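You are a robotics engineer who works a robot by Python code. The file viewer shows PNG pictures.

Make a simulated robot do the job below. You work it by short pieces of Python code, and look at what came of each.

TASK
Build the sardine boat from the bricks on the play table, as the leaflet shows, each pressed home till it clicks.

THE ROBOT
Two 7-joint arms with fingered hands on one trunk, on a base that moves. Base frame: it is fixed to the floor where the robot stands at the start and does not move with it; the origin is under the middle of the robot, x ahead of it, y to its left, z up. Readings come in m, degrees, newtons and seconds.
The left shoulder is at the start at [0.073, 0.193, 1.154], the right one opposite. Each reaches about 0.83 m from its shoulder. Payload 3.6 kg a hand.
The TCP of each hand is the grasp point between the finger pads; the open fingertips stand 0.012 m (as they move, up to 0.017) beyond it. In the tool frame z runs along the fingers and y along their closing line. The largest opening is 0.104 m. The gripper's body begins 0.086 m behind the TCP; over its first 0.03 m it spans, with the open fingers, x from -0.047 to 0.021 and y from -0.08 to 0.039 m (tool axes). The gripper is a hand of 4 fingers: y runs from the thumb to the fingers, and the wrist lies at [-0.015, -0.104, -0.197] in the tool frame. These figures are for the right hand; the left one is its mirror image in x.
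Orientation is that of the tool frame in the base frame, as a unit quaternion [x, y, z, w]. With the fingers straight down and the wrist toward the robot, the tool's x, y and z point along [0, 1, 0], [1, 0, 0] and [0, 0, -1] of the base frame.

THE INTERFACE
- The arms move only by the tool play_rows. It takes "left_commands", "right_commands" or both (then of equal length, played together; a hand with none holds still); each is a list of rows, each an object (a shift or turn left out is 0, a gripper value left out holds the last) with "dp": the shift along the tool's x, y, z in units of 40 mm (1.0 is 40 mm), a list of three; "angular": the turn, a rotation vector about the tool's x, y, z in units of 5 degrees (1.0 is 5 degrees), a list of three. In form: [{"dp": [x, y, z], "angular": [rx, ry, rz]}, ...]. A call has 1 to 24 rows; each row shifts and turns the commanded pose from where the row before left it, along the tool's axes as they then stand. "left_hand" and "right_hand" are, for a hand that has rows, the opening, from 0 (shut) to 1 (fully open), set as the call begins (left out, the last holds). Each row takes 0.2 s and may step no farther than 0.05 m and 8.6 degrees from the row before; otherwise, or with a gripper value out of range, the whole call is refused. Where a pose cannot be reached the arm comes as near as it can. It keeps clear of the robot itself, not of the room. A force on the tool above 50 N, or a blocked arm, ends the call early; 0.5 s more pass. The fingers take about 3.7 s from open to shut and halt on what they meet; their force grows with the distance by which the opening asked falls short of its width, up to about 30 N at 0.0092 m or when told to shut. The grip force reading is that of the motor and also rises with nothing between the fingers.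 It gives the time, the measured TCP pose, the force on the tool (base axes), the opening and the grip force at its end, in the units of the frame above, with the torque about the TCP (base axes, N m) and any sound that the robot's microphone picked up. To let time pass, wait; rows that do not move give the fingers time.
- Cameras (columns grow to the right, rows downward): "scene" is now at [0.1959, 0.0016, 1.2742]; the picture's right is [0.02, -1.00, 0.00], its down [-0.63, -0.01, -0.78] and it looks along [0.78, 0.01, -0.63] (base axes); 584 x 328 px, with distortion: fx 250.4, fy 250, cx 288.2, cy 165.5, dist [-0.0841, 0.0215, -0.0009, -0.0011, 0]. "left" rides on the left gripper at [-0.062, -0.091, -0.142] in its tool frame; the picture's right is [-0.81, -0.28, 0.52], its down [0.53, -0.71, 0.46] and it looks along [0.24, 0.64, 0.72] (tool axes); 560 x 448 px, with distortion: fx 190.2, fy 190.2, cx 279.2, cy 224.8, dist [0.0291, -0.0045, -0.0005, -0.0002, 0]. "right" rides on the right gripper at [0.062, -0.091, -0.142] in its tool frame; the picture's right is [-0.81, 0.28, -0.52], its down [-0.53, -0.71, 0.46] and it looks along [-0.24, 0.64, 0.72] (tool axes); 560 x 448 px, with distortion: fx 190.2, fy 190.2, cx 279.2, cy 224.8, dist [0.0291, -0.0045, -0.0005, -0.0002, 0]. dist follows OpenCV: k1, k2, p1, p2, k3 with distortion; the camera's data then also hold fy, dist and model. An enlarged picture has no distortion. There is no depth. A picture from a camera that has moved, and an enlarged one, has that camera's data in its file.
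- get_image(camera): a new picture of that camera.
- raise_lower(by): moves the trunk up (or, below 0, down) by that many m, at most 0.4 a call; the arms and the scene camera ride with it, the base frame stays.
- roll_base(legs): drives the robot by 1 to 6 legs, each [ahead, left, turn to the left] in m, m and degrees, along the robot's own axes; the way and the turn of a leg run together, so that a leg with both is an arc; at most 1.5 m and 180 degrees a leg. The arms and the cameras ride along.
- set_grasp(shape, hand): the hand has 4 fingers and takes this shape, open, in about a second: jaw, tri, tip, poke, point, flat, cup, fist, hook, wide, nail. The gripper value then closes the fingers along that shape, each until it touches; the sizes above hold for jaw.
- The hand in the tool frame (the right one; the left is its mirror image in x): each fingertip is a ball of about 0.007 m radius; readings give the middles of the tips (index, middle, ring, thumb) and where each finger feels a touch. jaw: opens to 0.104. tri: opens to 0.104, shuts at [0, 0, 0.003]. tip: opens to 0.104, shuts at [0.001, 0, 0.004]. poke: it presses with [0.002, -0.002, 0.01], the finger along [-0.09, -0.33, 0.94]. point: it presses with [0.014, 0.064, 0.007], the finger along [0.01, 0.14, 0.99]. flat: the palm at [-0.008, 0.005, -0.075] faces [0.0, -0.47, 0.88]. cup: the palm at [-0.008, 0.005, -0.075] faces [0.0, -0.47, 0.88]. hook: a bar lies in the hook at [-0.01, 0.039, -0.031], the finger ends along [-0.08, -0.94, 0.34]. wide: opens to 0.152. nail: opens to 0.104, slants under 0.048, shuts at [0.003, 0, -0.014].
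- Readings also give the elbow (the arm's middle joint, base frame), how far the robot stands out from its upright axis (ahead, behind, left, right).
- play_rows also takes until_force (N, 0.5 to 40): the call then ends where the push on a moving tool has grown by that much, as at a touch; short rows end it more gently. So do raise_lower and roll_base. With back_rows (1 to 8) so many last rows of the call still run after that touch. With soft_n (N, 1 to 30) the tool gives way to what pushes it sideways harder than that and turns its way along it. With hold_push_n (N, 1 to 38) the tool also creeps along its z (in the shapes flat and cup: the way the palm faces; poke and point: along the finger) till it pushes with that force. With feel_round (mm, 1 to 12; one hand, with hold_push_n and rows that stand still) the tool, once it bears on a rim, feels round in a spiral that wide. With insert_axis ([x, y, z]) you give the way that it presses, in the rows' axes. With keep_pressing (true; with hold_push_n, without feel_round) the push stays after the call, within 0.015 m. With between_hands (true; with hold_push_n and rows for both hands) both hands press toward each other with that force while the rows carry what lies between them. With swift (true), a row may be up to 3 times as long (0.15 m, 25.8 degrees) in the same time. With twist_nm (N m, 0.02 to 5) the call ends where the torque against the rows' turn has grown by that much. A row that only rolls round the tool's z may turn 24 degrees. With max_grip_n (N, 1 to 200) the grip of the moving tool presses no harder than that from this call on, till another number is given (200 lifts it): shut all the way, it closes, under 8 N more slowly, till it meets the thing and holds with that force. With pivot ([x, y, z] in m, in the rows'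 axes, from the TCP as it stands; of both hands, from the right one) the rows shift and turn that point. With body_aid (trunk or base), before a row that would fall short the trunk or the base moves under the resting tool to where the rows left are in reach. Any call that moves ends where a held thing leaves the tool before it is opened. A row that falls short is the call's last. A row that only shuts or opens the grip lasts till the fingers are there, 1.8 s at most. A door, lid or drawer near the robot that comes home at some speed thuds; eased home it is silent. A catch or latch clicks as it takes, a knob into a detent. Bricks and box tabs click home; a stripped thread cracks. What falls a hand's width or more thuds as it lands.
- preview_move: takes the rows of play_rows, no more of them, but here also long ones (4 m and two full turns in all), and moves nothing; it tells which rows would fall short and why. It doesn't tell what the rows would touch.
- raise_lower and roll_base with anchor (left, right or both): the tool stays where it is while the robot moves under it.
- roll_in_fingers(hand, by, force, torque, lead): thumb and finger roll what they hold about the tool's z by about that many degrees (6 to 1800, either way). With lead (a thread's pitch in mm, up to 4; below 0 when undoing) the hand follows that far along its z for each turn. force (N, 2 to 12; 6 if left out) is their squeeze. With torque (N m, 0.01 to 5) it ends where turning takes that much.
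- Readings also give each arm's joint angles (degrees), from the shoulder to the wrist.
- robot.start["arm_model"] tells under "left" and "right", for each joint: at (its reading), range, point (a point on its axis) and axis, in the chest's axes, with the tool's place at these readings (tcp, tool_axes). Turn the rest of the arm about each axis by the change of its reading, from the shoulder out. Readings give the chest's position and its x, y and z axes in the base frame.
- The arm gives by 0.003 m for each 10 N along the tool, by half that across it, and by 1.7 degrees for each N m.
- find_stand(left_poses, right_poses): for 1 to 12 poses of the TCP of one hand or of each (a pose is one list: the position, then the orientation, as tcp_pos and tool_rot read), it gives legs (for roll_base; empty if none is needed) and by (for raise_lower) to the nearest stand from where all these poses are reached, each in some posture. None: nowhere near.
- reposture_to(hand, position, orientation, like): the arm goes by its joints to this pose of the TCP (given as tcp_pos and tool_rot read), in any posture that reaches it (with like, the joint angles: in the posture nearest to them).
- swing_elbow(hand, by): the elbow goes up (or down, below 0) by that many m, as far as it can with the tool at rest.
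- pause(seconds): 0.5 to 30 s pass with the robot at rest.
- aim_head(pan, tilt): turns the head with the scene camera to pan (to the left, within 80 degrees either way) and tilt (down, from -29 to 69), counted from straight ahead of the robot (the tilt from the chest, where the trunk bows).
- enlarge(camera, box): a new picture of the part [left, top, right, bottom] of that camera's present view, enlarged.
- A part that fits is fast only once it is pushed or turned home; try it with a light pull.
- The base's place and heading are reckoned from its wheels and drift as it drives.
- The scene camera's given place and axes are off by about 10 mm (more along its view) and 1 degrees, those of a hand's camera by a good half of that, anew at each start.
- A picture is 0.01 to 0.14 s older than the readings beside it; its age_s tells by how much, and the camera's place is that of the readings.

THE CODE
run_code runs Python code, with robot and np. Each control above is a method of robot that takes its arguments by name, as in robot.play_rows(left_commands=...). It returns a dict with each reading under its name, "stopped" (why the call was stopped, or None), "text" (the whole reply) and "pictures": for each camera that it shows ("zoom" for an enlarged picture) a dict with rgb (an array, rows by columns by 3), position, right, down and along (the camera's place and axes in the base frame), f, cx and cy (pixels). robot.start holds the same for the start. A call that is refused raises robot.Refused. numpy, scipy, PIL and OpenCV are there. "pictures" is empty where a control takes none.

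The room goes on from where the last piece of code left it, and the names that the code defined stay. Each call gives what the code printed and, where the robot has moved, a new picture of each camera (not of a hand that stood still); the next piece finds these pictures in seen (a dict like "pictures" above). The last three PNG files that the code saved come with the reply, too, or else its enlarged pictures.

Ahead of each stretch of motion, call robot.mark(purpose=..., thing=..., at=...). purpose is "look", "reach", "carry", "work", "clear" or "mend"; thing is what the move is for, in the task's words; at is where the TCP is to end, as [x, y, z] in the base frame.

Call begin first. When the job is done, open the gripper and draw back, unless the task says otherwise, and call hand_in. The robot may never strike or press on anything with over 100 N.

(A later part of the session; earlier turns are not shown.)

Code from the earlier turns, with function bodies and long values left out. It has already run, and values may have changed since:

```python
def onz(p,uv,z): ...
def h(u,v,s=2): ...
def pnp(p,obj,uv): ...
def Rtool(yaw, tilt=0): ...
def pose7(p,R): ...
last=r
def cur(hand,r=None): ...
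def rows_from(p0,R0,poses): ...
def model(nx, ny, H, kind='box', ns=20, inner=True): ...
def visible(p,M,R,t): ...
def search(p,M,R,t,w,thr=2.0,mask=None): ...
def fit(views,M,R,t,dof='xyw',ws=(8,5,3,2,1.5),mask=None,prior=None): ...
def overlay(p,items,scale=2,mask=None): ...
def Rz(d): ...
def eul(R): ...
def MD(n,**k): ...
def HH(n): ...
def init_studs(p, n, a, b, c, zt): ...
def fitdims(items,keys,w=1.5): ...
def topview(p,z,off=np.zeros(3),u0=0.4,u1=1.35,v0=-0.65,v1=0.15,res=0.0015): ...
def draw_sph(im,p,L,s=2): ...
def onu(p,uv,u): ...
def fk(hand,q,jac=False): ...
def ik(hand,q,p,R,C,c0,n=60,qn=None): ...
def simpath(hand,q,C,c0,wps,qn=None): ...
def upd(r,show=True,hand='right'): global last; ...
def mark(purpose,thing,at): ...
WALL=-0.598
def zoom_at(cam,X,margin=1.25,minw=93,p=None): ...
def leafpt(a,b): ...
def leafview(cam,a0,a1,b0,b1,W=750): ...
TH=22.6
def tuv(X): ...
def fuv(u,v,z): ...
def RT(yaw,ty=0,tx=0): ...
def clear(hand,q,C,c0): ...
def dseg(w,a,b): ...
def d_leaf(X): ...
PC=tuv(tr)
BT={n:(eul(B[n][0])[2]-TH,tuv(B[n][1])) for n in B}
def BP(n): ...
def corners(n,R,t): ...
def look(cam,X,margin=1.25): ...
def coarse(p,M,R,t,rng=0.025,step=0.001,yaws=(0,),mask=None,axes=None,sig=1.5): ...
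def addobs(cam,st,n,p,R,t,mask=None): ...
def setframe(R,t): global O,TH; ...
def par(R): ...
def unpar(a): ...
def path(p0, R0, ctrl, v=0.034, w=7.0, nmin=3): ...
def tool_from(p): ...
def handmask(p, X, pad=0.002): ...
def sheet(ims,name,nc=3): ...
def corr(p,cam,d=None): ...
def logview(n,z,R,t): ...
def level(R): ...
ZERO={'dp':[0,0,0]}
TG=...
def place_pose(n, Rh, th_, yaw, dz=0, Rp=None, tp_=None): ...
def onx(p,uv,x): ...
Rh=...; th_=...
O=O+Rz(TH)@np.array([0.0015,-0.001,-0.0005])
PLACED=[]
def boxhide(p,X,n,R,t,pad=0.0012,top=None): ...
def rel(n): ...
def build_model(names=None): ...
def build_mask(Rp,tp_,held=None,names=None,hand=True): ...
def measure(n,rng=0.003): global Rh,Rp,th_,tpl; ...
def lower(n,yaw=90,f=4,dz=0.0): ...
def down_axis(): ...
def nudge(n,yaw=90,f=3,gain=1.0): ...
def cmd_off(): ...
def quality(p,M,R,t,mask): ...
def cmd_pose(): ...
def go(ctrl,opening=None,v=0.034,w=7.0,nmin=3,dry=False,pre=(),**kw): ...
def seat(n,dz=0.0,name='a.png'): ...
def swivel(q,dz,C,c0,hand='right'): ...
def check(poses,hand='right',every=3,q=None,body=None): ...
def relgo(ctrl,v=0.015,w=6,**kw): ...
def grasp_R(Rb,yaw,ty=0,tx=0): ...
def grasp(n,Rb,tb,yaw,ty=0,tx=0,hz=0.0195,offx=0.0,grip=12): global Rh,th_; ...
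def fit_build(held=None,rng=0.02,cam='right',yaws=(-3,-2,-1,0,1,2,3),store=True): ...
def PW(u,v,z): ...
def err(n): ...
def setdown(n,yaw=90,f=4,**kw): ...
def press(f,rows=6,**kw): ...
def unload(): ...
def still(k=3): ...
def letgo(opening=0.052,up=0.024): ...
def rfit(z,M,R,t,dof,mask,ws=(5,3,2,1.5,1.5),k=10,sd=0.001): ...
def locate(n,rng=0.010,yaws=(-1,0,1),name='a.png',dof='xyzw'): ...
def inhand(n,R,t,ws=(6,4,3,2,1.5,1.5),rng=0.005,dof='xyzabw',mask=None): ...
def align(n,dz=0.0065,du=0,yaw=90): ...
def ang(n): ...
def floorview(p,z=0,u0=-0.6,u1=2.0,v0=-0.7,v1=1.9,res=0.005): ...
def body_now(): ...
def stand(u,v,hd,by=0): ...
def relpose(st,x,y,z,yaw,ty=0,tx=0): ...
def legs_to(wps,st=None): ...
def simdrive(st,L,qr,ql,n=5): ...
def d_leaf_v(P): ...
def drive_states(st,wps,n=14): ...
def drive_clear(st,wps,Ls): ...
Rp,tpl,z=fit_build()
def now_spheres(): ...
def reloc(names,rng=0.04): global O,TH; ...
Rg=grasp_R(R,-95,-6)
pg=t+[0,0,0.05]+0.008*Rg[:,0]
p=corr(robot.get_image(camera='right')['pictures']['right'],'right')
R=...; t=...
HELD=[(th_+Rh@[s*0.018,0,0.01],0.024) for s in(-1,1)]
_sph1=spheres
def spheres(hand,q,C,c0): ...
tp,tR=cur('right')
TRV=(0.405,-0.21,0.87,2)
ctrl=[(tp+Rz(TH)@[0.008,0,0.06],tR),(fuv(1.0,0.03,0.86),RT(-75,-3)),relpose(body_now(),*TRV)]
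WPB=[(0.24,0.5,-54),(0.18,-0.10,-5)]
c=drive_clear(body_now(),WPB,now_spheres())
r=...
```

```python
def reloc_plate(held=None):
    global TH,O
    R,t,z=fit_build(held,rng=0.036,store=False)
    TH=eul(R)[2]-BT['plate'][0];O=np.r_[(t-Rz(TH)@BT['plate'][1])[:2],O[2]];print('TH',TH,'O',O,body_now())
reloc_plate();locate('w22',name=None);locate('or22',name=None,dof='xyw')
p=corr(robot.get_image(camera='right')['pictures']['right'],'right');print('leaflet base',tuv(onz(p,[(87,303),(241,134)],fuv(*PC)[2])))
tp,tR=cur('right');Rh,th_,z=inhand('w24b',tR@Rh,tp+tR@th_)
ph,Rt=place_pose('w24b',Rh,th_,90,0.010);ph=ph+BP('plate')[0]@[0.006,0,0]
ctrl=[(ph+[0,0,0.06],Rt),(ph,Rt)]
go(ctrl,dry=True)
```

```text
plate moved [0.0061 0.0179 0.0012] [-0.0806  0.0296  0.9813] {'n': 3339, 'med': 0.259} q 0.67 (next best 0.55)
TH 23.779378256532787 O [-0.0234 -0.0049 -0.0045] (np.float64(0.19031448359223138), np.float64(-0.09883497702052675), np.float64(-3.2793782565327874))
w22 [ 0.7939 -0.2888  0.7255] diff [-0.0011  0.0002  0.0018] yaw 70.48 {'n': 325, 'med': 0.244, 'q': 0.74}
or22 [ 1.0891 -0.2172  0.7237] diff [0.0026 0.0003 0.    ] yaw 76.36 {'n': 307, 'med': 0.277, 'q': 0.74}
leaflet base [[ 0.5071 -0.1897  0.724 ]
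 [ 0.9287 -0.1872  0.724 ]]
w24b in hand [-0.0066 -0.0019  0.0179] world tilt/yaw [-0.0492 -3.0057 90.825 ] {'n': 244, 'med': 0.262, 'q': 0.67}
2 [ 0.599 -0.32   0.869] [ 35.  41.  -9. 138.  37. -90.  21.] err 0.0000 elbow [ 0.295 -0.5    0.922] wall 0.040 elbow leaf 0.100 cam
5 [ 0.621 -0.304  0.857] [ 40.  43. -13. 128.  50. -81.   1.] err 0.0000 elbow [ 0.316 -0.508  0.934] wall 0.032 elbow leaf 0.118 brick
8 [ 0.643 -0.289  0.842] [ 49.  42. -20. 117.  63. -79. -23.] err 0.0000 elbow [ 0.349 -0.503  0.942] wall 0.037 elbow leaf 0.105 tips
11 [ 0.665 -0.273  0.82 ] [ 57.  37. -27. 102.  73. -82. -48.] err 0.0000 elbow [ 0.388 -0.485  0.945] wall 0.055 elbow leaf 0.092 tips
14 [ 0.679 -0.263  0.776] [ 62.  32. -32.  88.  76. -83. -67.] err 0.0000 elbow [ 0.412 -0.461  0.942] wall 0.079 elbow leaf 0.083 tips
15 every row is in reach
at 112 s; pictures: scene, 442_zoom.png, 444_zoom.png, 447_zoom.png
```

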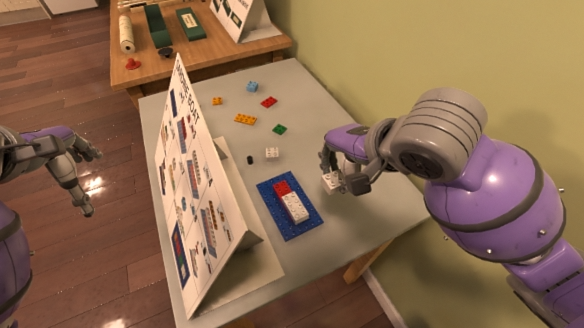

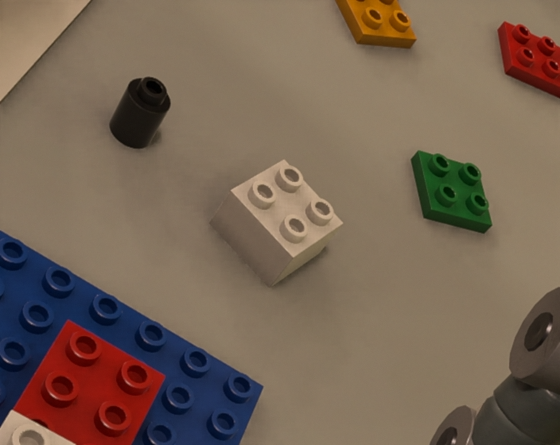

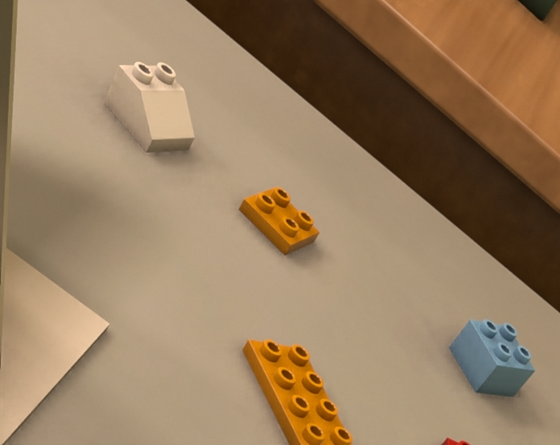

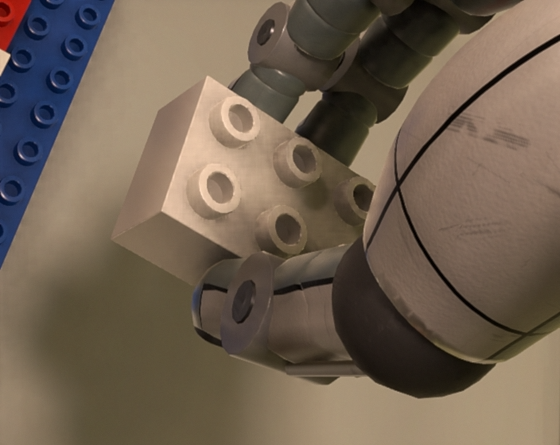

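```python
def measure(n,rng=0.003,name='a.png'):
    global Rh,th_,Rp,tpl
    tp,tR=cur('right')
    Rp,tpl,z2=fit_build((n,tR@Rh,tp+tR@th_))
    def mk(p,X):
        ok=handmask(p,X)
        for k in PLACED:
            R,t=rel(k);ok&=~boxhide(p,X,k,Rp@R,tpl+Rp@t,pad=0.0005 if TG[k][2]+HH(k)>TG[n][2]+0.001 else -0.0007,top=0.004 if TG[k][2]+HH(k)>TG[n][2]+0.001 else 0)
        return ok
    Rh,th_,z=inhand(n,tR@Rh,tp+tR@th_,ws=(5,4,3,2,1.5,1.5),rng=rng,mask=mk)
    held=(n,tR@Rh,tp+tR@th_)
    print('>> brick minus its place (mm)',1000*(Rp.T@(held[2]-tpl)-TG[n]),'deg',ang(n))
    sheet([overlay(z,[(MD(n),*held[1:])],1.25,mk),overlay(z2,[(build_model(),Rp,tpl)],1.25,build_mask(Rp,tpl,held))],name)
r=go([(ph+[0,0,0.07],Rt),(ph+[0,0,0.012],Rt),(ph,Rt)],v=0.028)
measure('w24b')
```

```text
t 115.4 stop None uvz [ 0.6796 -0.2629  0.7761] yaw 91.1 F [-0.1, 0.1, 0.1] T [0.01, 0.03, 0.05] open 0.0234 grip 12.1
  q [61.3, 32.3, -32.0, 88.0, 75.5, -83.3, -67.0] elbow [ 0.4086 -0.4563  0.941 ] wall 0.079 elbow leaf 0.084 tips
   {'right_touch': [[0.0088, 0.014, 0.0044], [-0.0091, 0.015, 0.0046], None, [0.0008, -0.0185, 0.0028]], "right joints allow a turn about the tool's z of": [190.0, -130.0]}
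plate moved [ 0.0011 -0.0002  0.0002] [ 0.0777 -0.0167 -0.0593] {'n': 2228, 'med': 0.256} q 0.66 (next best 0.54)
w24b in hand [-0.0062 -0.0021  0.0179] world tilt/yaw [  -0.023    -0.9235 -177.5082] {'n': 237, 'med': 0.274, 'q': 0.68}
>> brick minus its place (mm) [ 5.217  -0.08    9.5306] deg [ 0.0546 -0.941   0.5195]
at 115 s; pictures: scene, right, a.png
```

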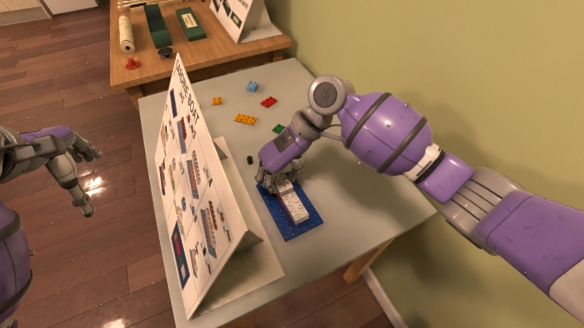

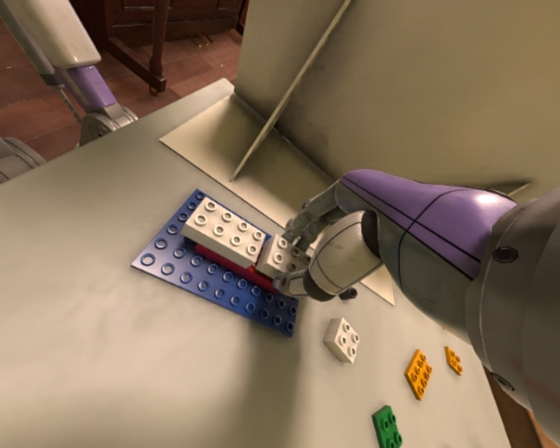

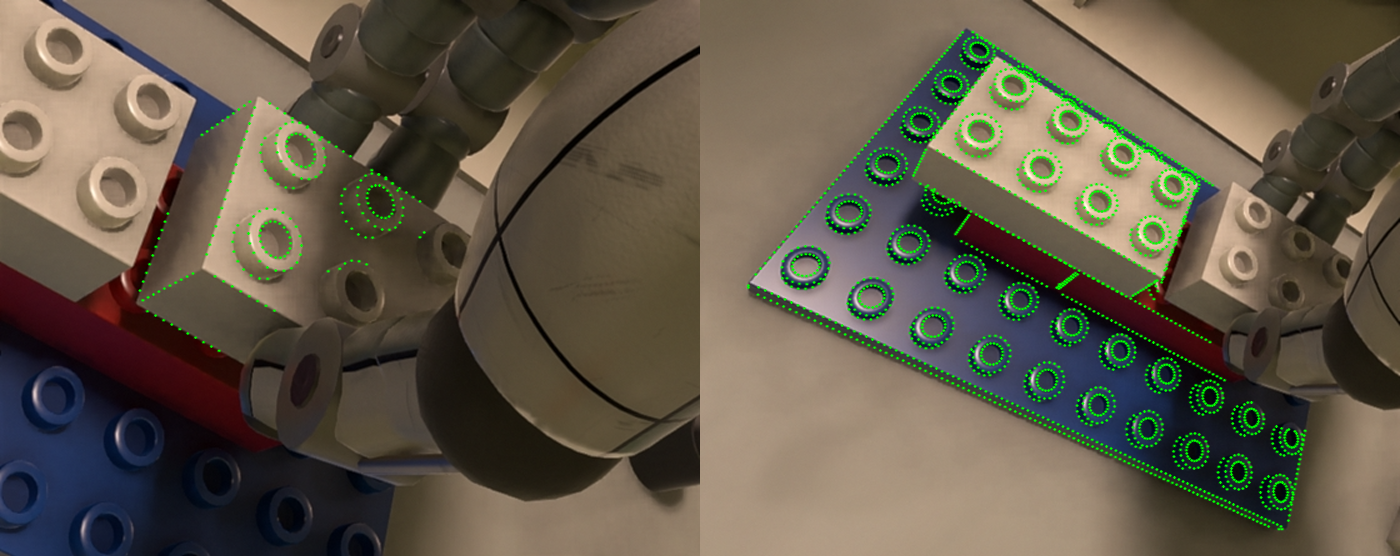

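```python
def push(mm,grip,k=5):
    a=np.array(down_axis());w=np.array([1,1.5,1.5,1.2,0.8] if k==5 else [1]*k);w=w/w.sum()
    r=upd(robot.play_rows(right_commands=[{'dp':[float(x) for x in a*mm*c/40]} for c in w]+[ZERO],max_grip_n=grip));print(r['right_fingertips']);return r
def true_(n,tol=0.0005): return np.abs(err(n)[:2]).max()<tol and abs(ang(n)[2])<0.9
def after(n):
    global Rp,tpl
    R,t=rel(n);Rp,tpl,z=fit_build((n,Rp@R,tpl+Rp@t));seat(n)
align('w24b',du=0.0007)
mark('work','second white 2x4 brick',place_pose('w24b',Rh,th_,90,0,Rp,tpl)[0])
r=setdown('w24b');measure('w24b')
if true_('w24b'):
    r=push(19,30);after('w24b')
```

```text
t 116.0 stop None uvz [ 0.6736 -0.2636  0.775 ] yaw 90.5 F [0.2, -0.1, 0.4] T [0.0, -0.02, 0.0] open 0.0233 grip 11.6
  q [59.7, 33.0, -31.5, 90.0, 75.0, -82.0, -66.5] elbow [ 0.4041 -0.465   0.9395] wall 0.076 elbow leaf 0.081 tips
   {'right_touch': [[0.0088, 0.0141, 0.005], [-0.0087, 0.0138, 0.0035], None, [0.0007, -0.0181, 0.0029]], "right joints allow a turn about the tool's z of": [190.0, -140.0]}
plate moved [-0.0028 -0.0007  0.0013] [-0.0049  0.0939 -0.0216] {'n': 2173, 'med': 0.257} q 0.67 (next best 0.54)
w24b in hand [-0.0062 -0.0021  0.018 ] world tilt/yaw [  -0.2118    0.2039 -178.5189] {'n': 222, 'med': 0.27, 'q': 0.67}
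>> brick minus its place (mm) [ 2.2259 -0.0685  7.3389] deg [-0.2175  0.2978 -0.4684]
t 117.0 stop None uvz [ 0.6726 -0.2635  0.7705] yaw 91.1 F [-1.1, -1.0, 4.1] T [-0.01, 0.03, 0.04] open 0.0233 grip 12.2
  q [59.6, 32.9, -31.9, 89.7, 74.7, -82.1, -67.0] elbow [ 0.4055 -0.465   0.9398] wall 0.077 elbow leaf 0.078 tips
   {'left_mean force': [0.11, -0.25, -0.04], 'right_mean force': [0.05, -0.43, 2.12], 'right_touch': [[0.0089, 0.0145, 0.004], [-0.0093, 0.0139, 0.004], None, [0.0016, -0.018, 0.0028]], "right joints allow a turn about the tool's z of": [190.0, -140.0]}
plate moved [ 0.0013  0.0003 -0.0003] [-0.0054  0.0132  0.0444] {'n': 2122, 'med': 0.252} q 0.68 (next best 0.55)
w24b in hand [-0.0063 -0.002   0.0178] world tilt/yaw [   0.07     -0.0053 -177.8246] {'n': 187, 'med': 0.247, 'q': 0.68}
>> brick minus its place (mm) [-0.0753 -0.2258  3.9021] deg [0.0646 0.0078 0.1815]
t 118.3 stop None uvz [ 0.6735 -0.2623  0.7635] yaw 91.0 F [-2.6, -0.9, 29.2] T [-0.08, 0.01, -0.02] open 0.0215 grip 29.8
  q [59.1, 32.6, -32.0, 88.6, 74.6, -80.9, -68.4] elbow [ 0.402  -0.4603  0.9352] wall 0.078 elbow leaf 0.077 tips
   {'right_touch': [[0.0107, 0.0135, 0.0045], [-0.0091, 0.0129, 0.0022], None, [0.0003, -0.0189, 0.0027]], "right joints allow a turn about the tool's z of": [180.0, -130.0], 'heard': 'click'}
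[[0.0105, 0.016, 0.0038], [-0.0091, 0.0166, 0.0012], [-0.0251, -0.0034, -0.0656], [0.0006, -0.0232, 0.0033]]
plate moved [ 0.0005  0.0001 -0.0001] [-0.0471  0.1072 -0.0669] {'n': 2081, 'med': 0.252} q 0.69 (next best 0.55)
w24b on grid: height (mm) 0.20 tilt [0.3433 0.0938] {'n': 213, 'med': 0.288} q 0.65
at 118 s; pictures: scene, right, a.png
```

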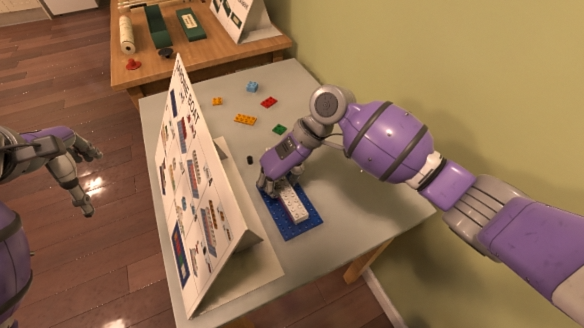

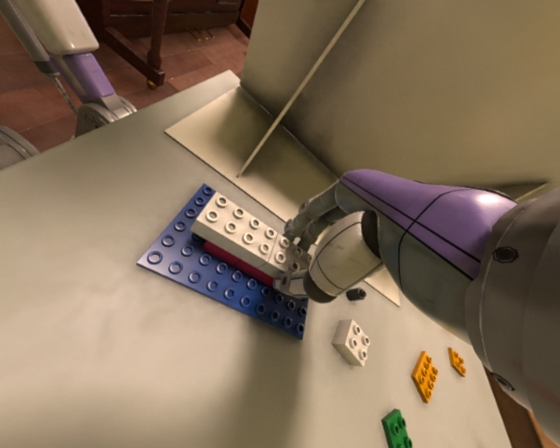

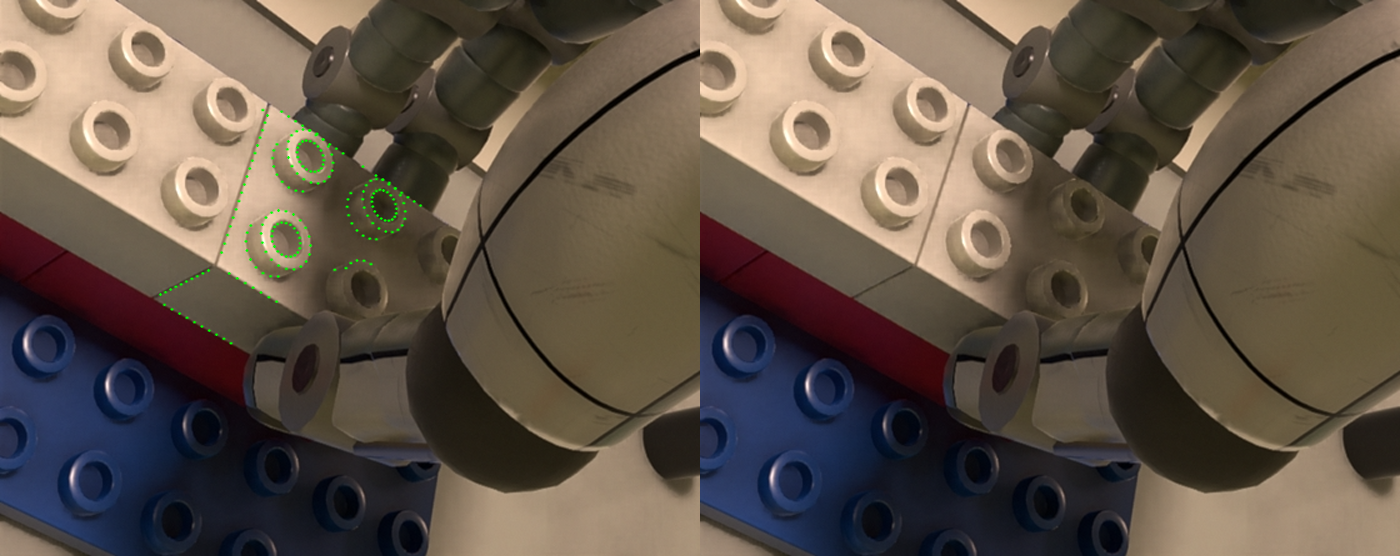

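```python
PLACED.append('w24b');HELD=[]
mark('clear','second white 2x4 brick',cur('right')[0]+[0,0,0.04])
r=unload();r=letgo(opening=0.048,up=0.03)
BT['or22']=(76.3,np.array([1.087,-0.217,0.7237]))
tp,tR=cur('right');mid=(fuv(0.82,-0.33,0.80),RT(10))
q=check(path(tp,tR,[(tp+[0,0,.025],tR),mid]),every=4)
st0=body_now();ST2=(0.335,-0.175,20)
for b in drive_states(st0,[ST2],6):
    q=check([mid],q=q,body=stand(*b))
R,t=BP('or22');Rg=grasp_R(R,-14);pg=t+[0,0,0.036]
q=check(path(*mid,[(pg+Rz(TH)@[-0.03,-0.06,0.025],Rg),(pg,Rg),(t+[0,0,.01],Rg)]),q=q,body=stand(*ST2),every=2)
ph=PW(*TG['or22'])+[0,0,.02]
q=check(path(t+[0,0,.01],Rg,[(t+[0,0,.055],Rg),(fuv(.98,-.31,.79),RT(5)),(ph+Rz(TH)@[.04,-.02,.035],RT(90)),(ph,RT(92))]),q=q,body=stand(*ST2),every=2)
```

```text
t 119.1 stop None uvz [ 0.6729 -0.2613  0.7663] yaw 91.1 F [-1.9, 1.2, 3.5] T [0.06, 0.0, -0.01] open 0.0205 grip 30.4
  q [58.9, 32.9, -31.7, 89.3, 74.8, -81.0, -68.2] elbow [ 0.4028 -0.4615  0.9375] wall 0.078 elbow leaf 0.076 tips
   {'right_touch': [[0.0096, 0.0133, 0.0042], [-0.0089, 0.0141, 0.0037], None, [0.0003, -0.018, 0.0029]], "right joints allow a turn about the tool's z of": [180.0, -140.0]}
t 122.2 stop None uvz [ 0.6717 -0.2627  0.7931] yaw 91.0 F [-0.5, -0.2, 0.0] T [-0.02, 0.0, 0.01] open 0.0479 grip 0.0
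  q [60.3, 34.2, -30.7, 93.2, 76.1, -83.7, -64.6] elbow [ 0.4045 -0.4669  0.9447] wall 0.071 elbow leaf 0.080 tips
   {"right joints allow a turn about the tool's z of": [190.0, -140.0]}
3 [ 0.71  -0.28   0.807] [ 61.  34. -28.  93.  69. -78. -47.] err 0.0000 elbow [ 0.407 -0.468  0.944] wall 0.072 elbow leaf 0.118 knuckle
7 [ 0.758 -0.302  0.806] [ 62.  31. -26.  89.  54. -72. -25.] err 0.0000 elbow [ 0.415 -0.456  0.941] wall 0.084 elbow leaf 0.107 tips
11 [ 0.806 -0.323  0.802] [ 64.  25. -24.  83.  36. -70.  -2.] err 0.0000 elbow [ 0.434 -0.431  0.939] wall 0.109 elbow leaf 0.115 cam
13 [ 0.82 -0.33  0.8 ] [ 66.  23. -24.  80.  31. -69.   5.] err 0.0000 elbow [ 0.442 -0.421  0.939] wall 0.119 elbow leaf 0.109 cam
0 [ 0.82 -0.33  0.8 ] [ 66.  23. -24.  79.  31. -69.   5.] err 0.0000 elbow [ 0.441 -0.418  0.942] wall 0.122 elbow leaf 0.109 cam
0 [ 0.82 -0.33  0.8 ] [ 59.  28. -21.  90.  30. -72.  10.] err 0.0000 elbow [ 0.45  -0.443  0.93 ] wall 0.097 elbow leaf 0.109 cam
0 [ 0.82 -0.33  0.8 ] [ 51.  33. -17. 100.  29. -74.  15.] err 0.0000 elbow [ 0.46  -0.467  0.922] wall 0.073 elbow leaf 0.109 cam
0 [ 0.82 -0.33  0.8 ] [ 43.  37. -13. 109.  28. -75.  20.] err 0.0000 elbow [ 0.472 -0.49   0.919] wall 0.050 elbow leaf 0.109 cam
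0 [ 0.82 -0.33  0.8 ] [ 34.  40.  -8. 117.  27. -76.  26.] err 0.0000 elbow [ 0.483 -0.512  0.921] wall 0.028 elbow leaf 0.109 cam
0 [ 0.82 -0.33  0.8 ] [ 23.  43.  -2. 124.  26. -76.  30.] err 0.0000 elbow [ 0.495 -0.531  0.928] wall 0.009 elbow leaf 0.109 cam
0 [ 0.82 -0.33  0.8 ] [ 12.  43.   5. 131.  24. -75.  34.] err 0.0000 elbow [ 0.505 -0.547  0.936] wall -0.007 elbow leaf 0.109 cam
1 [ 0.856 -0.322  0.798] [ 21.  42.   0. 125.  22. -78.  36.] err 0.0000 elbow [ 0.537 -0.527  0.925] wall 0.013 elbow leaf 0.097 cam
3 [ 0.917 -0.307  0.793] [ 36.  37.  -7. 112.  18. -80.  37.] err 0.0000 elbow [ 0.586 -0.487  0.915] wall 0.053 elbow leaf 0.077 cam
5 [ 0.977 -0.29   0.788] [ 48.  32. -12.  97.  13. -80.  39.] err 0.0000 elbow [ 0.631 -0.442  0.916] wall 0.098 elbow leaf 0.058 cam
7 [ 1.035 -0.27   0.781] [ 60.  26. -16.  79.   7. -76.  40.] err 0.0000 elbow [ 0.674 -0.392  0.931] wall 0.148 elbow leaf 0.044 cam
9 [ 1.079 -0.233  0.765] [ 72.  18. -19.  58.   2. -68.  43.] err 0.0000 elbow [ 0.708 -0.337  0.957] wall 0.193 upper leaf 0.038 wrist
11 [ 1.087 -0.217  0.734] [ 75.  15. -21.  46.  -1. -60.  45.] err 0.0000 elbow [ 0.715 -0.313  0.967] wall 0.193 upper leaf 0.038 fore
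1 [ 1.074 -0.228  0.768] [ 71.  19. -19.  61.   3. -69.  41.] err 0.0000 elbow [ 0.705 -0.341  0.954] wall 0.193 upper leaf 0.034 wrist
3 [ 1.025 -0.27   0.785] [ 58.  28. -15.  83.  13. -74.  33.] err 0.0000 elbow [ 0.667 -0.409  0.93 ] wall 0.131 elbow leaf 0.045 cam
5 [ 0.972 -0.293  0.792] [ 46.  37. -11.  98.  26. -72.  24.] err 0.0000 elbow [ 0.628 -0.469  0.928] wall 0.071 elbow leaf 0.081 cam
7 [ 0.927 -0.3    0.797] [ 37.  44.  -7. 107.  38. -69.  14.] err 0.0000 elbow [ 0.6   -0.512  0.941] wall 0.028 elbow leaf 0.107 cam
9 [ 0.885 -0.299  0.803] [ 30.  51.  -5. 113.  50. -65.   3.] err 0.0000 elbow [ 0.581 -0.545  0.96 ] wall -0.005 elbow leaf 0.108 tips
11 [ 0.845 -0.296  0.808] [ 24.  56.  -2. 117.  62. -61.  -9.] err 0.0000 elbow [ 0.568 -0.568  0.982] wall -0.028 elbow leaf 0.084 tips
13 [ 0.804 -0.291  0.812] [ 18.  60.  -0. 121.  71. -60. -22.] err 0.0000 elbow [ 0.559 -0.585  1.001] wall -0.045 elbow leaf 0.078 tips
15 [ 0.758 -0.283  0.811] [ 13.  63.   1. 125.  78. -60. -34.] err 0.0000 elbow [ 0.551 -0.595  1.014] wall -0.055 elbow leaf 0.097 tips
17 [ 0.707 -0.269  0.796] [  9.  62.  -2. 130.  78. -60. -42.] err 0.0000 elbow [ 0.542 -0.598  1.013] wall -0.058 elbow leaf 0.111 knuckle
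18 [ 0.697 -0.265  0.788] [  8.  62.  -4. 131.  77. -60. -42.] err 0.0000 elbow [ 0.538 -0.596  1.009] wall -0.056 elbow leaf 0.100 tips
at 122 s; pictures: scene, right
```

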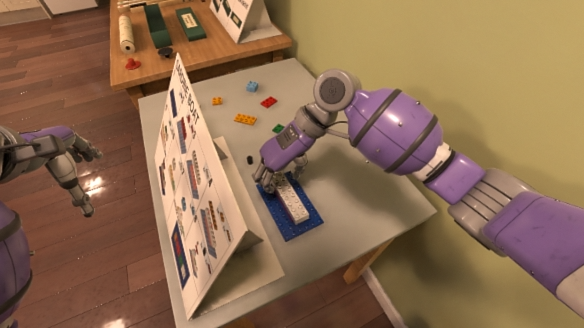

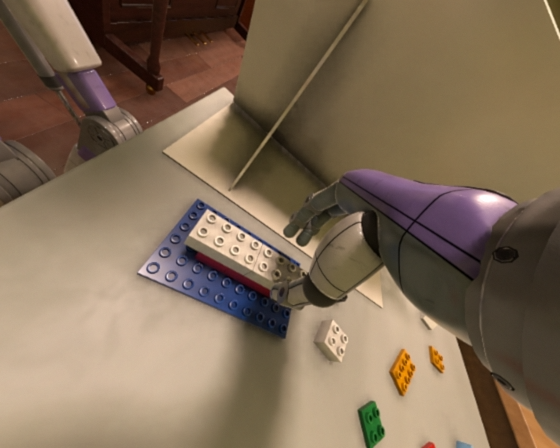

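```python
def run(poses,q,body):
    w=[];C,c0=body
    for p,R in poses:
        q,e=ik('right',q,p,R,C,c0);L=spheres('right',q,C,c0);P=tuv(np.array([c for c,_,_ in L]));rr=np.array([x for _,x,_ in L])
        w.append(((P[:,1]-WALL-rr).min(),(d_leaf_v(P)-rr).min(),-e,q[1],q[5]+115,144-q[3]))
    return q,np.min(w,0)
def show(nm,q,w,body): print('  %-8s wall %.3f leaf %.3f err %.4f minq2 %.0f pitch-left %.0f elbow-left %.0f'%(nm,*w),np.round(q),tuv(body[0]@fk('right',q)[2][3]+body[1]).round(3))
R2_,t2_=BP('or24');Rg2=grasp_R(R2_,-44);ph2=PW(*TG['or24'])+[0,0,.02]
R3_,t3_=BP('green');Rg3=grasp_R(R3_,29);ph3=PW(*TG['green'])+[0,0,.02]
def backpath(t,Rg,ph): return path(t+[0,0,.01],Rg,[(t+[0,0,.06],Rg),(ph+Rz(TH)@[.04,-.02,.03],RT(80)),(ph,RT(92))])
for ST2,dz in [((0.335,-0.175,20),-0.025),((0.335,-0.14,20),-0.025),((0.36,-0.13,10),-0.025),((0.335,-0.10,20),-0.025)]:
    print(ST2,dz);bd=stand(*st0)
    q,w=run(path(tp,tR,[(tp+[0,0,.025],tR),mid]),last['right_joint angles'],bd)
    q=swivel(q,-0.012,*bd);show('swing',q,w,bd)
    for b in drive_states(st0,[ST2],6): bd=stand(*b);q,w=run([mid],q,bd)
    show('drive',q,w,bd)
    for nm,ps in [('or22',path(*mid,[(pg+Rz(TH)@[-0.03,-0.06,0.025],Rg),(pg,Rg),(t+[0,0,.01],Rg)])),('place',path(t+[0,0,.01],Rg,[(t+[0,0,.055],Rg),(fuv(.98,-.31,.79),RT(5)),(ph+Rz(TH)@[.04,-.02,.035],RT(90)),(ph,RT(92))])),('or24',path(ph,RT(92),[(fuv(.9,-.33,.81),RT(-10)),(t2_+[0,0,.05],Rg2),(t2_+[0,0,.01],Rg2)])),('place',backpath(t2_,Rg2,ph2)),('green',path(ph2,RT(92),[(t3_+[0,0,.07],Rg3),(t3_+[0,0,.01],Rg3)])),('place',backpath(t3_,Rg3,ph3))]:
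        q,w=run(ps,q,bd);show(nm,q,w,bd)
```

```text
(0.335, -0.175, 20) -0.025
  swing    wall 0.073 leaf 0.086 err -0.0000 minq2 23 pitch-left 32 elbow-left 51 [ 64.  18. -16.  79.  26. -72.  -1.] [ 0.44  -0.395  0.93 ]
  drive    wall 0.041 leaf 0.109 err -0.0000 minq2 31 pitch-left 34 elbow-left 13 [ 14.  31.  11. 131.  22. -81.  22.] [ 0.485 -0.499  0.896]
  or22     wall 0.047 leaf 0.034 err -0.0000 minq2 11 pitch-left 32 elbow-left 15 [ 74.  11. -12.  46.  -7. -60.  41.] [ 0.71  -0.3    0.961]
  place    wall -0.024 leaf 0.034 err -0.0000 minq2 12 pitch-left 39 elbow-left 13 [  8.  47.   4. 131.  73. -74. -46.] [ 0.503 -0.563  0.953]
  or24     wall -0.022 leaf 0.022 err -0.0000 minq2 7 pitch-left 21 elbow-left 13 [ 51.   7.  -3.  84. -26. -89.  62.] [ 0.613 -0.314  0.882]
  place    wall -0.044 leaf 0.021 err -0.0000 minq2 7 pitch-left 22 elbow-left 5 [ -3.  49.   7. 139.  69. -68. -44.] [ 0.472 -0.583  0.975]
  green    wall -0.043 leaf 0.073 err -0.0000 minq2 36 pitch-left 47 elbow-left 6 [ 20.  36.   8. 107.  41. -62.  -6.] [ 0.523 -0.509  0.908]
  place    wall -0.046 leaf 0.056 err -0.0000 minq2 37 pitch-left 46 elbow-left 2 [ -7.  48.   9. 142.  68. -69. -43.] [ 0.458 -0.585  0.978]
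(0.335, -0.14, 20) -0.025
  swing    wall 0.073 leaf 0.086 err -0.0000 minq2 23 pitch-left 32 elbow-left 51 [ 64.  18. -16.  79.  26. -72.  -1.] [ 0.44  -0.395  0.93 ]
  drive    wall 0.059 leaf 0.109 err -0.0000 minq2 32 pitch-left 37 elbow-left 14 [  9.  32.  18. 130.  28. -78.  18.] [ 0.471 -0.481  0.907]
  or22     wall 0.064 leaf 0.031 err -0.0000 minq2 15 pitch-left 34 elbow-left 16 [ 71.  15. -10.  50.  -4. -60.  37.] [ 0.705 -0.288  0.954]
  place    wall -0.002 leaf 0.030 err -0.0000 minq2 15 pitch-left 39 elbow-left 15 [  1.  48.  13. 129.  78. -75. -53.] [ 0.483 -0.541  0.965]
  or24     wall 0.000 leaf 0.022 err -0.0000 minq2 10 pitch-left 22 elbow-left 15 [ 48.  10.  -1.  87. -23. -88.  60.] [ 0.609 -0.302  0.879]
  place    wall -0.020 leaf 0.021 err -0.0000 minq2 10 pitch-left 23 elbow-left 7 [-12.  49.  17. 137.  76. -68. -52.] [ 0.449 -0.56   0.993]
  green    wall -0.019 leaf 0.073 err -0.0000 minq2 40 pitch-left 47 elbow-left 8 [ 17.  40.  11. 104.  47. -59.  -9.] [ 0.518 -0.495  0.923]
  place    wall -0.021 leaf 0.056 err -0.0000 minq2 41 pitch-left 46 elbow-left 4 [-16.  48.  20. 140.  75. -68. -52.] [ 0.433 -0.561  0.997]
(0.36, -0.13, 10) -0.025
  swing    wall 0.073 leaf 0.086 err -0.0000 minq2 23 pitch-left 32 elbow-left 51 [ 64.  18. -16.  79.  26. -72.  -1.] [ 0.44  -0.395  0.93 ]
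  drive    wall 0.067 leaf 0.109 err -0.0000 minq2 32 pitch-left 35 elbow-left 14 [ 18.  32.   5. 130.  25. -80.  16.] [ 0.473 -0.473  0.895]
  or22     wall 0.073 leaf 0.029 err -0.0000 minq2 6 pitch-left 33 elbow-left 16 [ 74.   6. -16.  47.  -6. -59.  37.] [ 0.705 -0.287  0.959]
  place    wall 0.003 leaf 0.029 err -0.0000 minq2 6 pitch-left 35 elbow-left 15 [ 15.  47.  -2. 129.  75. -79. -52.] [ 0.482 -0.536  0.947]
  or24     wall 0.005 leaf 0.022 err -0.0000 minq2 4 pitch-left 22 elbow-left 15 [ 51.   4.  -9.  85. -26. -87.  59.] [ 0.607 -0.296  0.88 ]
  place    wall -0.017 leaf 0.021 err -0.0000 minq2 4 pitch-left 24 elbow-left 7 [  2.  51.   1. 137.  73. -72. -51.] [ 0.446 -0.557  0.972]
  green    wall -0.016 leaf 0.073 err -0.0000 minq2 36 pitch-left 43 elbow-left 8 [ 27.  36.   1. 104.  44. -63. -12.] [ 0.515 -0.483  0.906]
  place    wall -0.019 leaf 0.056 err -0.0000 minq2 37 pitch-left 43 elbow-left 4 [ -2.  51.   5. 140.  73. -72. -50.] [ 0.432 -0.559  0.977]
(0.335, -0.1, 20) -0.025
  swing    wall 0.073 leaf 0.086 err -0.0000 minq2 23 pitch-left 32 elbow-left 51 [ 64.  18. -16.  79.  26. -72.  -1.] [ 0.44  -0.395  0.93 ]
  drive    wall 0.085 leaf 0.109 err -0.0000 minq2 34 pitch-left 41 elbow-left 16 [  5.  34.  26. 128.  34. -74.  13.] [ 0.457 -0.455  0.918]
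  or22     wall 0.089 leaf 0.025 err -0.0000 minq2 19 pitch-left 37 elbow-left 18 [ 69.  19.  -8.  53.  -0. -60.  34.] [ 0.701 -0.273  0.949]
  place    wall 0.030 leaf 0.025 err -0.0000 minq2 19 pitch-left 37 elbow-left 17 [ -5.  47.  22. 127.  83. -77. -61.] [ 0.462 -0.508  0.974]
  or24     wall 0.034 leaf 0.022 err -0.0000 minq2 14 pitch-left 24 elbow-left 18 [ 46.  14.   2.  88. -19. -87.  58.] [ 0.604 -0.288  0.879]
  place    wall 0.016 leaf 0.021 err -0.0000 minq2 14 pitch-left 25 elbow-left 10 [-19.  47.  27. 134.  82. -70. -61.] [ 0.423 -0.524  1.005]
  green    wall 0.017 leaf 0.073 err -0.0000 minq2 44 pitch-left 45 elbow-left 11 [ 13.  44.  15. 101.  54. -56. -14.] [ 0.512 -0.475  0.94 ]
  place    wall 0.016 leaf 0.056 err -0.0000 minq2 45 pitch-left 45 elbow-left 7 [-23.  45.  30. 137.  82. -70. -61.] [ 0.406 -0.524  1.01 ]
at 122 s; pictures: none, as the robot has not moved
```

```python
mid=(fuv(0.885,-0.32,0.80),RT(2))
for ST2,ST3,sw in [((0.32,-0.14,20),(0.23,-0.14,20),0),((0.32,-0.14,20),(0.23,-0.14,20),-0.025)]:
    print(ST2,ST3,sw);bd=stand(*st0);q=last['right_joint angles']
    if sw: q=swivel(q,sw,*bd)
    q,w=run(path(tp,tR,[(tp+[0,0,.025],tR),mid]),q,bd);show('mid',q,w,bd)
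    for b in drive_states(st0,[ST2],6): bd=stand(*b);q,w=run([mid],q,bd)
    show('drive',q,w,bd)
    up=(fuv(1.0,-0.30,0.79),RT(0))
    for nm,ps in [('or22',path(*mid,[(pg+Rz(TH)@[-0.03,-0.06,0.025],Rg),(pg,Rg),(t+[0,0,.01],Rg)])),('up',path(t+[0,0,.01],Rg,[(t+[0,0,.045],Rg),up]))]:
        q,w=run(ps,q,bd);show(nm,q,w,bd)
    bd=stand(*ST3);a,b,_=fk('right',q);up=(bd[0]@a+bd[1],bd[0]@b)
    for nm,ps in [('place',path(*up,[(ph+Rz(TH)@[.04,-.02,.035],RT(85)),(ph,RT(92))])),('or24',path(ph,RT(92),[(fuv(.9,-.33,.81),RT(-10)),(t2_+[0,0,.05],Rg2),(t2_+[0,0,.01],Rg2)])),('place',backpath(t2_,Rg2,ph2)),('green',path(ph2,RT(92),[(t3_+[0,0,.07],Rg3),(t3_+[0,0,.01],Rg3)])),('place',backpath(t3_,Rg3,ph3))]:
        q,w=run(ps,q,bd);show(nm,q,w,bd)
```

```text
(0.32, -0.14, 20) (0.23, -0.14, 20) 0
  mid      wall 0.074 leaf 0.087 err -0.0000 minq2 15 pitch-left 32 elbow-left 52 [ 78.  15. -27.  57.  24. -62.   9.] [ 0.495 -0.375  0.978]
  drive    wall 0.045 leaf 0.088 err -0.0000 minq2 44 pitch-left 39 elbow-left 28 [ 26.  44.   1. 116.  25. -76.  36.] [ 0.545 -0.495  0.936]
  or22     wall 0.053 leaf 0.028 err -0.0000 minq2 17 pitch-left 38 elbow-left 30 [ 77.  17. -21.  41.   3. -56.  42.] [ 0.709 -0.291  0.978]
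  up       wall 0.112 leaf 0.031 err -0.0000 minq2 19 pitch-left 44 elbow-left 57 [ 52.  38. -11.  87.  23. -71.  28.] [ 0.633 -0.428  0.94 ]
  place    wall 0.004 leaf 0.075 err -0.0000 minq2 39 pitch-left 45 elbow-left 36 [ 28.  59.  -9. 108.  88. -69. -57.] [ 0.479 -0.536  0.994]
  or24     wall 0.003 leaf 0.022 err -0.0000 minq2 18 pitch-left 32 elbow-left 36 [ 72.  18. -17.  50. -10. -75.  70.] [ 0.605 -0.301  0.959]
  place    wall -0.025 leaf 0.021 err -0.0000 minq2 19 pitch-left 33 elbow-left 26 [ 14.  65.  -4. 118.  89. -60. -54.] [ 0.455 -0.563  1.025]
  green    wall -0.023 leaf 0.073 err -0.0000 minq2 49 pitch-left 55 elbow-left 27 [ 43.  49. -13.  79.  57. -51. -12.] [ 0.517 -0.486  0.964]
  place    wall -0.034 leaf 0.056 err -0.0000 minq2 50 pitch-left 57 elbow-left 22 [  8.  67.   0. 122.  89. -58. -52.] [ 0.448 -0.571  1.037]
(0.32, -0.14, 20) (0.23, -0.14, 20) -0.025
  mid      wall 0.107 leaf 0.087 err -0.0000 minq2 9 pitch-left 23 elbow-left 52 [ 76.   9. -15.  57.  16. -64.   2.] [ 0.493 -0.35   0.968]
  drive    wall 0.110 leaf 0.088 err -0.0000 minq2 28 pitch-left 33 elbow-left 28 [ 28.  28.  11. 116.  19. -82.  19.] [ 0.53  -0.43   0.887]
  or22     wall 0.116 leaf 0.023 err -0.0000 minq2 13 pitch-left 33 elbow-left 30 [ 76.  13.  -7.  41.  -7. -56.  35.] [ 0.703 -0.274  0.971]
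  up       wall 0.158 leaf 0.025 err -0.0000 minq2 13 pitch-left 40 elbow-left 57 [ 51.  26.   2.  87.  15. -75.  16.] [ 0.624 -0.382  0.912]
  place    wall 0.045 leaf 0.075 err -0.0000 minq2 27 pitch-left 30 elbow-left 36 [ 27.  45.   4. 108.  78. -85. -59.] [ 0.459 -0.495  0.938]
  or24     wall 0.045 leaf 0.022 err -0.0000 minq2 12 pitch-left 31 elbow-left 36 [ 71.  12.  -3.  50. -22. -73.  63.] [ 0.597 -0.276  0.951]
  place    wall 0.024 leaf 0.021 err -0.0000 minq2 12 pitch-left 34 elbow-left 26 [ 16.  46.   8. 118.  78. -81. -56.] [ 0.421 -0.516  0.944]
  green    wall 0.025 leaf 0.073 err -0.0000 minq2 36 pitch-left 34 elbow-left 27 [ 42.  36.   5.  79.  47. -62. -22.] [ 0.507 -0.442  0.922]
  place    wall 0.019 leaf 0.056 err -0.0000 minq2 37 pitch-left 33 elbow-left 22 [ 12.  45.  11. 122.  78. -82. -55.] [ 0.408 -0.52   0.946]
at 122 s; pictures: none, as the robot has not moved
```

```python
def bodyC(): return np.array(last['chest axes']).T,np.array(last['chest position'])
def safe(ctrl,nm='path',**k):
    q,w=run(path(*cur('right'),ctrl),last['right_joint angles'],bodyC());show(nm,q,w,bodyC());return w[0]>0.03 and w[1]>0.018 and w[2]>-0.002
mark('reach','orange 2x2 plate',t+[0,0,0.01])
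r=upd(robot.swing_elbow(hand='right',by=-0.035))
tp,tR=cur('right');ctrl=[(tp+[0,0,.025],tR),mid];ST2=(0.315,-0.145,20)
if safe(ctrl):
    r=go(ctrl);q=last['right_joint angles']
    for b in drive_states(body_now(),[ST2],6): bd=stand(*b);q,w=run([mid],q,bd)
    show('drive',q,w,bd)
    if w[0]>0.05:
        r=upd(robot.roll_base(legs=legs_to([ST2]),anchor='right'));print(body_now())
        r=upd(robot.aim_head(pan=-35,tilt=58),show=False)
        reloc(['or22','or24','blue','red23','slope'],rng=0.02)
```

```text
t 123.1 stop None uvz [ 0.6715 -0.2624  0.7939] yaw 91.0 F [-0.1, -0.3, -0.1] T [0.0, 0.02, 0.01] open 0.0479 grip 0.0
  q [55.0, 23.3, -15.9, 93.0, 65.1, -95.7, -68.9] elbow [ 0.3982 -0.4205  0.9121] wall 0.119 elbow leaf 0.080 tips
  path     wall 0.119 leaf 0.087 err -0.0000 minq2 7 pitch-left 19 elbow-left 51 [ 75.   7. -10.  58.  12. -66.  -0.] [ 0.494 -0.342  0.961]
t 126.7 stop None uvz [ 0.8841 -0.3199  0.7989] yaw 3.1 F [-1.2, -0.1, -0.8] T [-0.01, 0.02, 0.02] open 0.0479 grip 0.0
  q [75.2, 10.6, -17.3, 59.2, 17.4, -65.0, 4.4] elbow [ 0.495  -0.3579  0.964 ] wall 0.181 elbow leaf 0.089 cam
   {"right joints allow a turn about the tool's z of": [70.0, -40.0]}
  drive    wall 0.094 leaf 0.088 err -0.0000 minq2 31 pitch-left 34 elbow-left 29 [ 29.  31.   8. 115.  20. -81.  23.] [ 0.533 -0.446  0.895]
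t 130.9 stop stopped in leg 1: the robot was blocked (the scanner: something stands in the base's way); the commanded pose is now the measured one uvz [ 0.8841 -0.3155  0.7992] yaw 3.6 F [-0.7, 0.3, -0.3] T [-0.02, 0.0, 0.0] open 0.0479 grip 0.0
  q [55.8, 22.0, -8.8, 89.5, 17.1, -76.4, 13.0] elbow [ 0.5103 -0.3983  0.9088] wall 0.141 elbow leaf 0.084 cam
   {'stops so far': 1, 'stopped in leg 1': "the robot was blocked (the scanner: something stands in the base's way); the commanded pose is now the measured one"}
(np.float64(0.2453466100601646), np.float64(-0.12745446437473013), np.float64(7.520621743467213))
or22 [-0.0001  0.0049  0.    ] 0.1967230979043535 {'n': 309, 'med': 0.488, 'q': 0.68}
or24 [0.0008 0.0042 0.    ] 0.1916589679473404 {'n': 557, 'med': 0.498, 'q': 0.62}
blue [0.0005 0.0049 0.    ] -0.015860855931798312 {'n': 309, 'med': 0.253, 'q': 0.74}
Traceback (most recent call last):
  File "code58", line 9, in reloc
    R,t,i=rfit(z,MD(n),R,t,'xyw',handmask,k=4);print(n,tuv(t)-BT[n][1],eul(R)[2]-TH-BT[n][0],i)
          ~~~~^^^^^^^^^^^^^^^^^^^^^^^^^^^^^^^^
  File "code50", line 8, in rfit
    R1,t1,i=fit([z],M,Rj,tj,dof,ws=ws,mask=mask);q=quality(z,M,R1,t1,mask);i['q']=round(q,2)
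                                                   ~~~~~~~^^^^^^^^^^^^^^^^
  File "code37", line 5, in quality
    e=((proj(p,m[:,:3]@R.T+t)-q)*n).sum(1);return float((g*np.exp(-e**2/0.8)).sum()/max(1,v.sum()))
        ~~~~^^^^^^^^^^^^^^^^^
  File "code3", line 24, in proj
    return uv.reshape(-1,2)
           ^^^^^^^^^^
AttributeError: 'NoneType' object has no attribute 'reshape'
at 132 s; pictures: scene, right, left, 497_zoom.png, 499_zoom.png, 501_zoom.png
```

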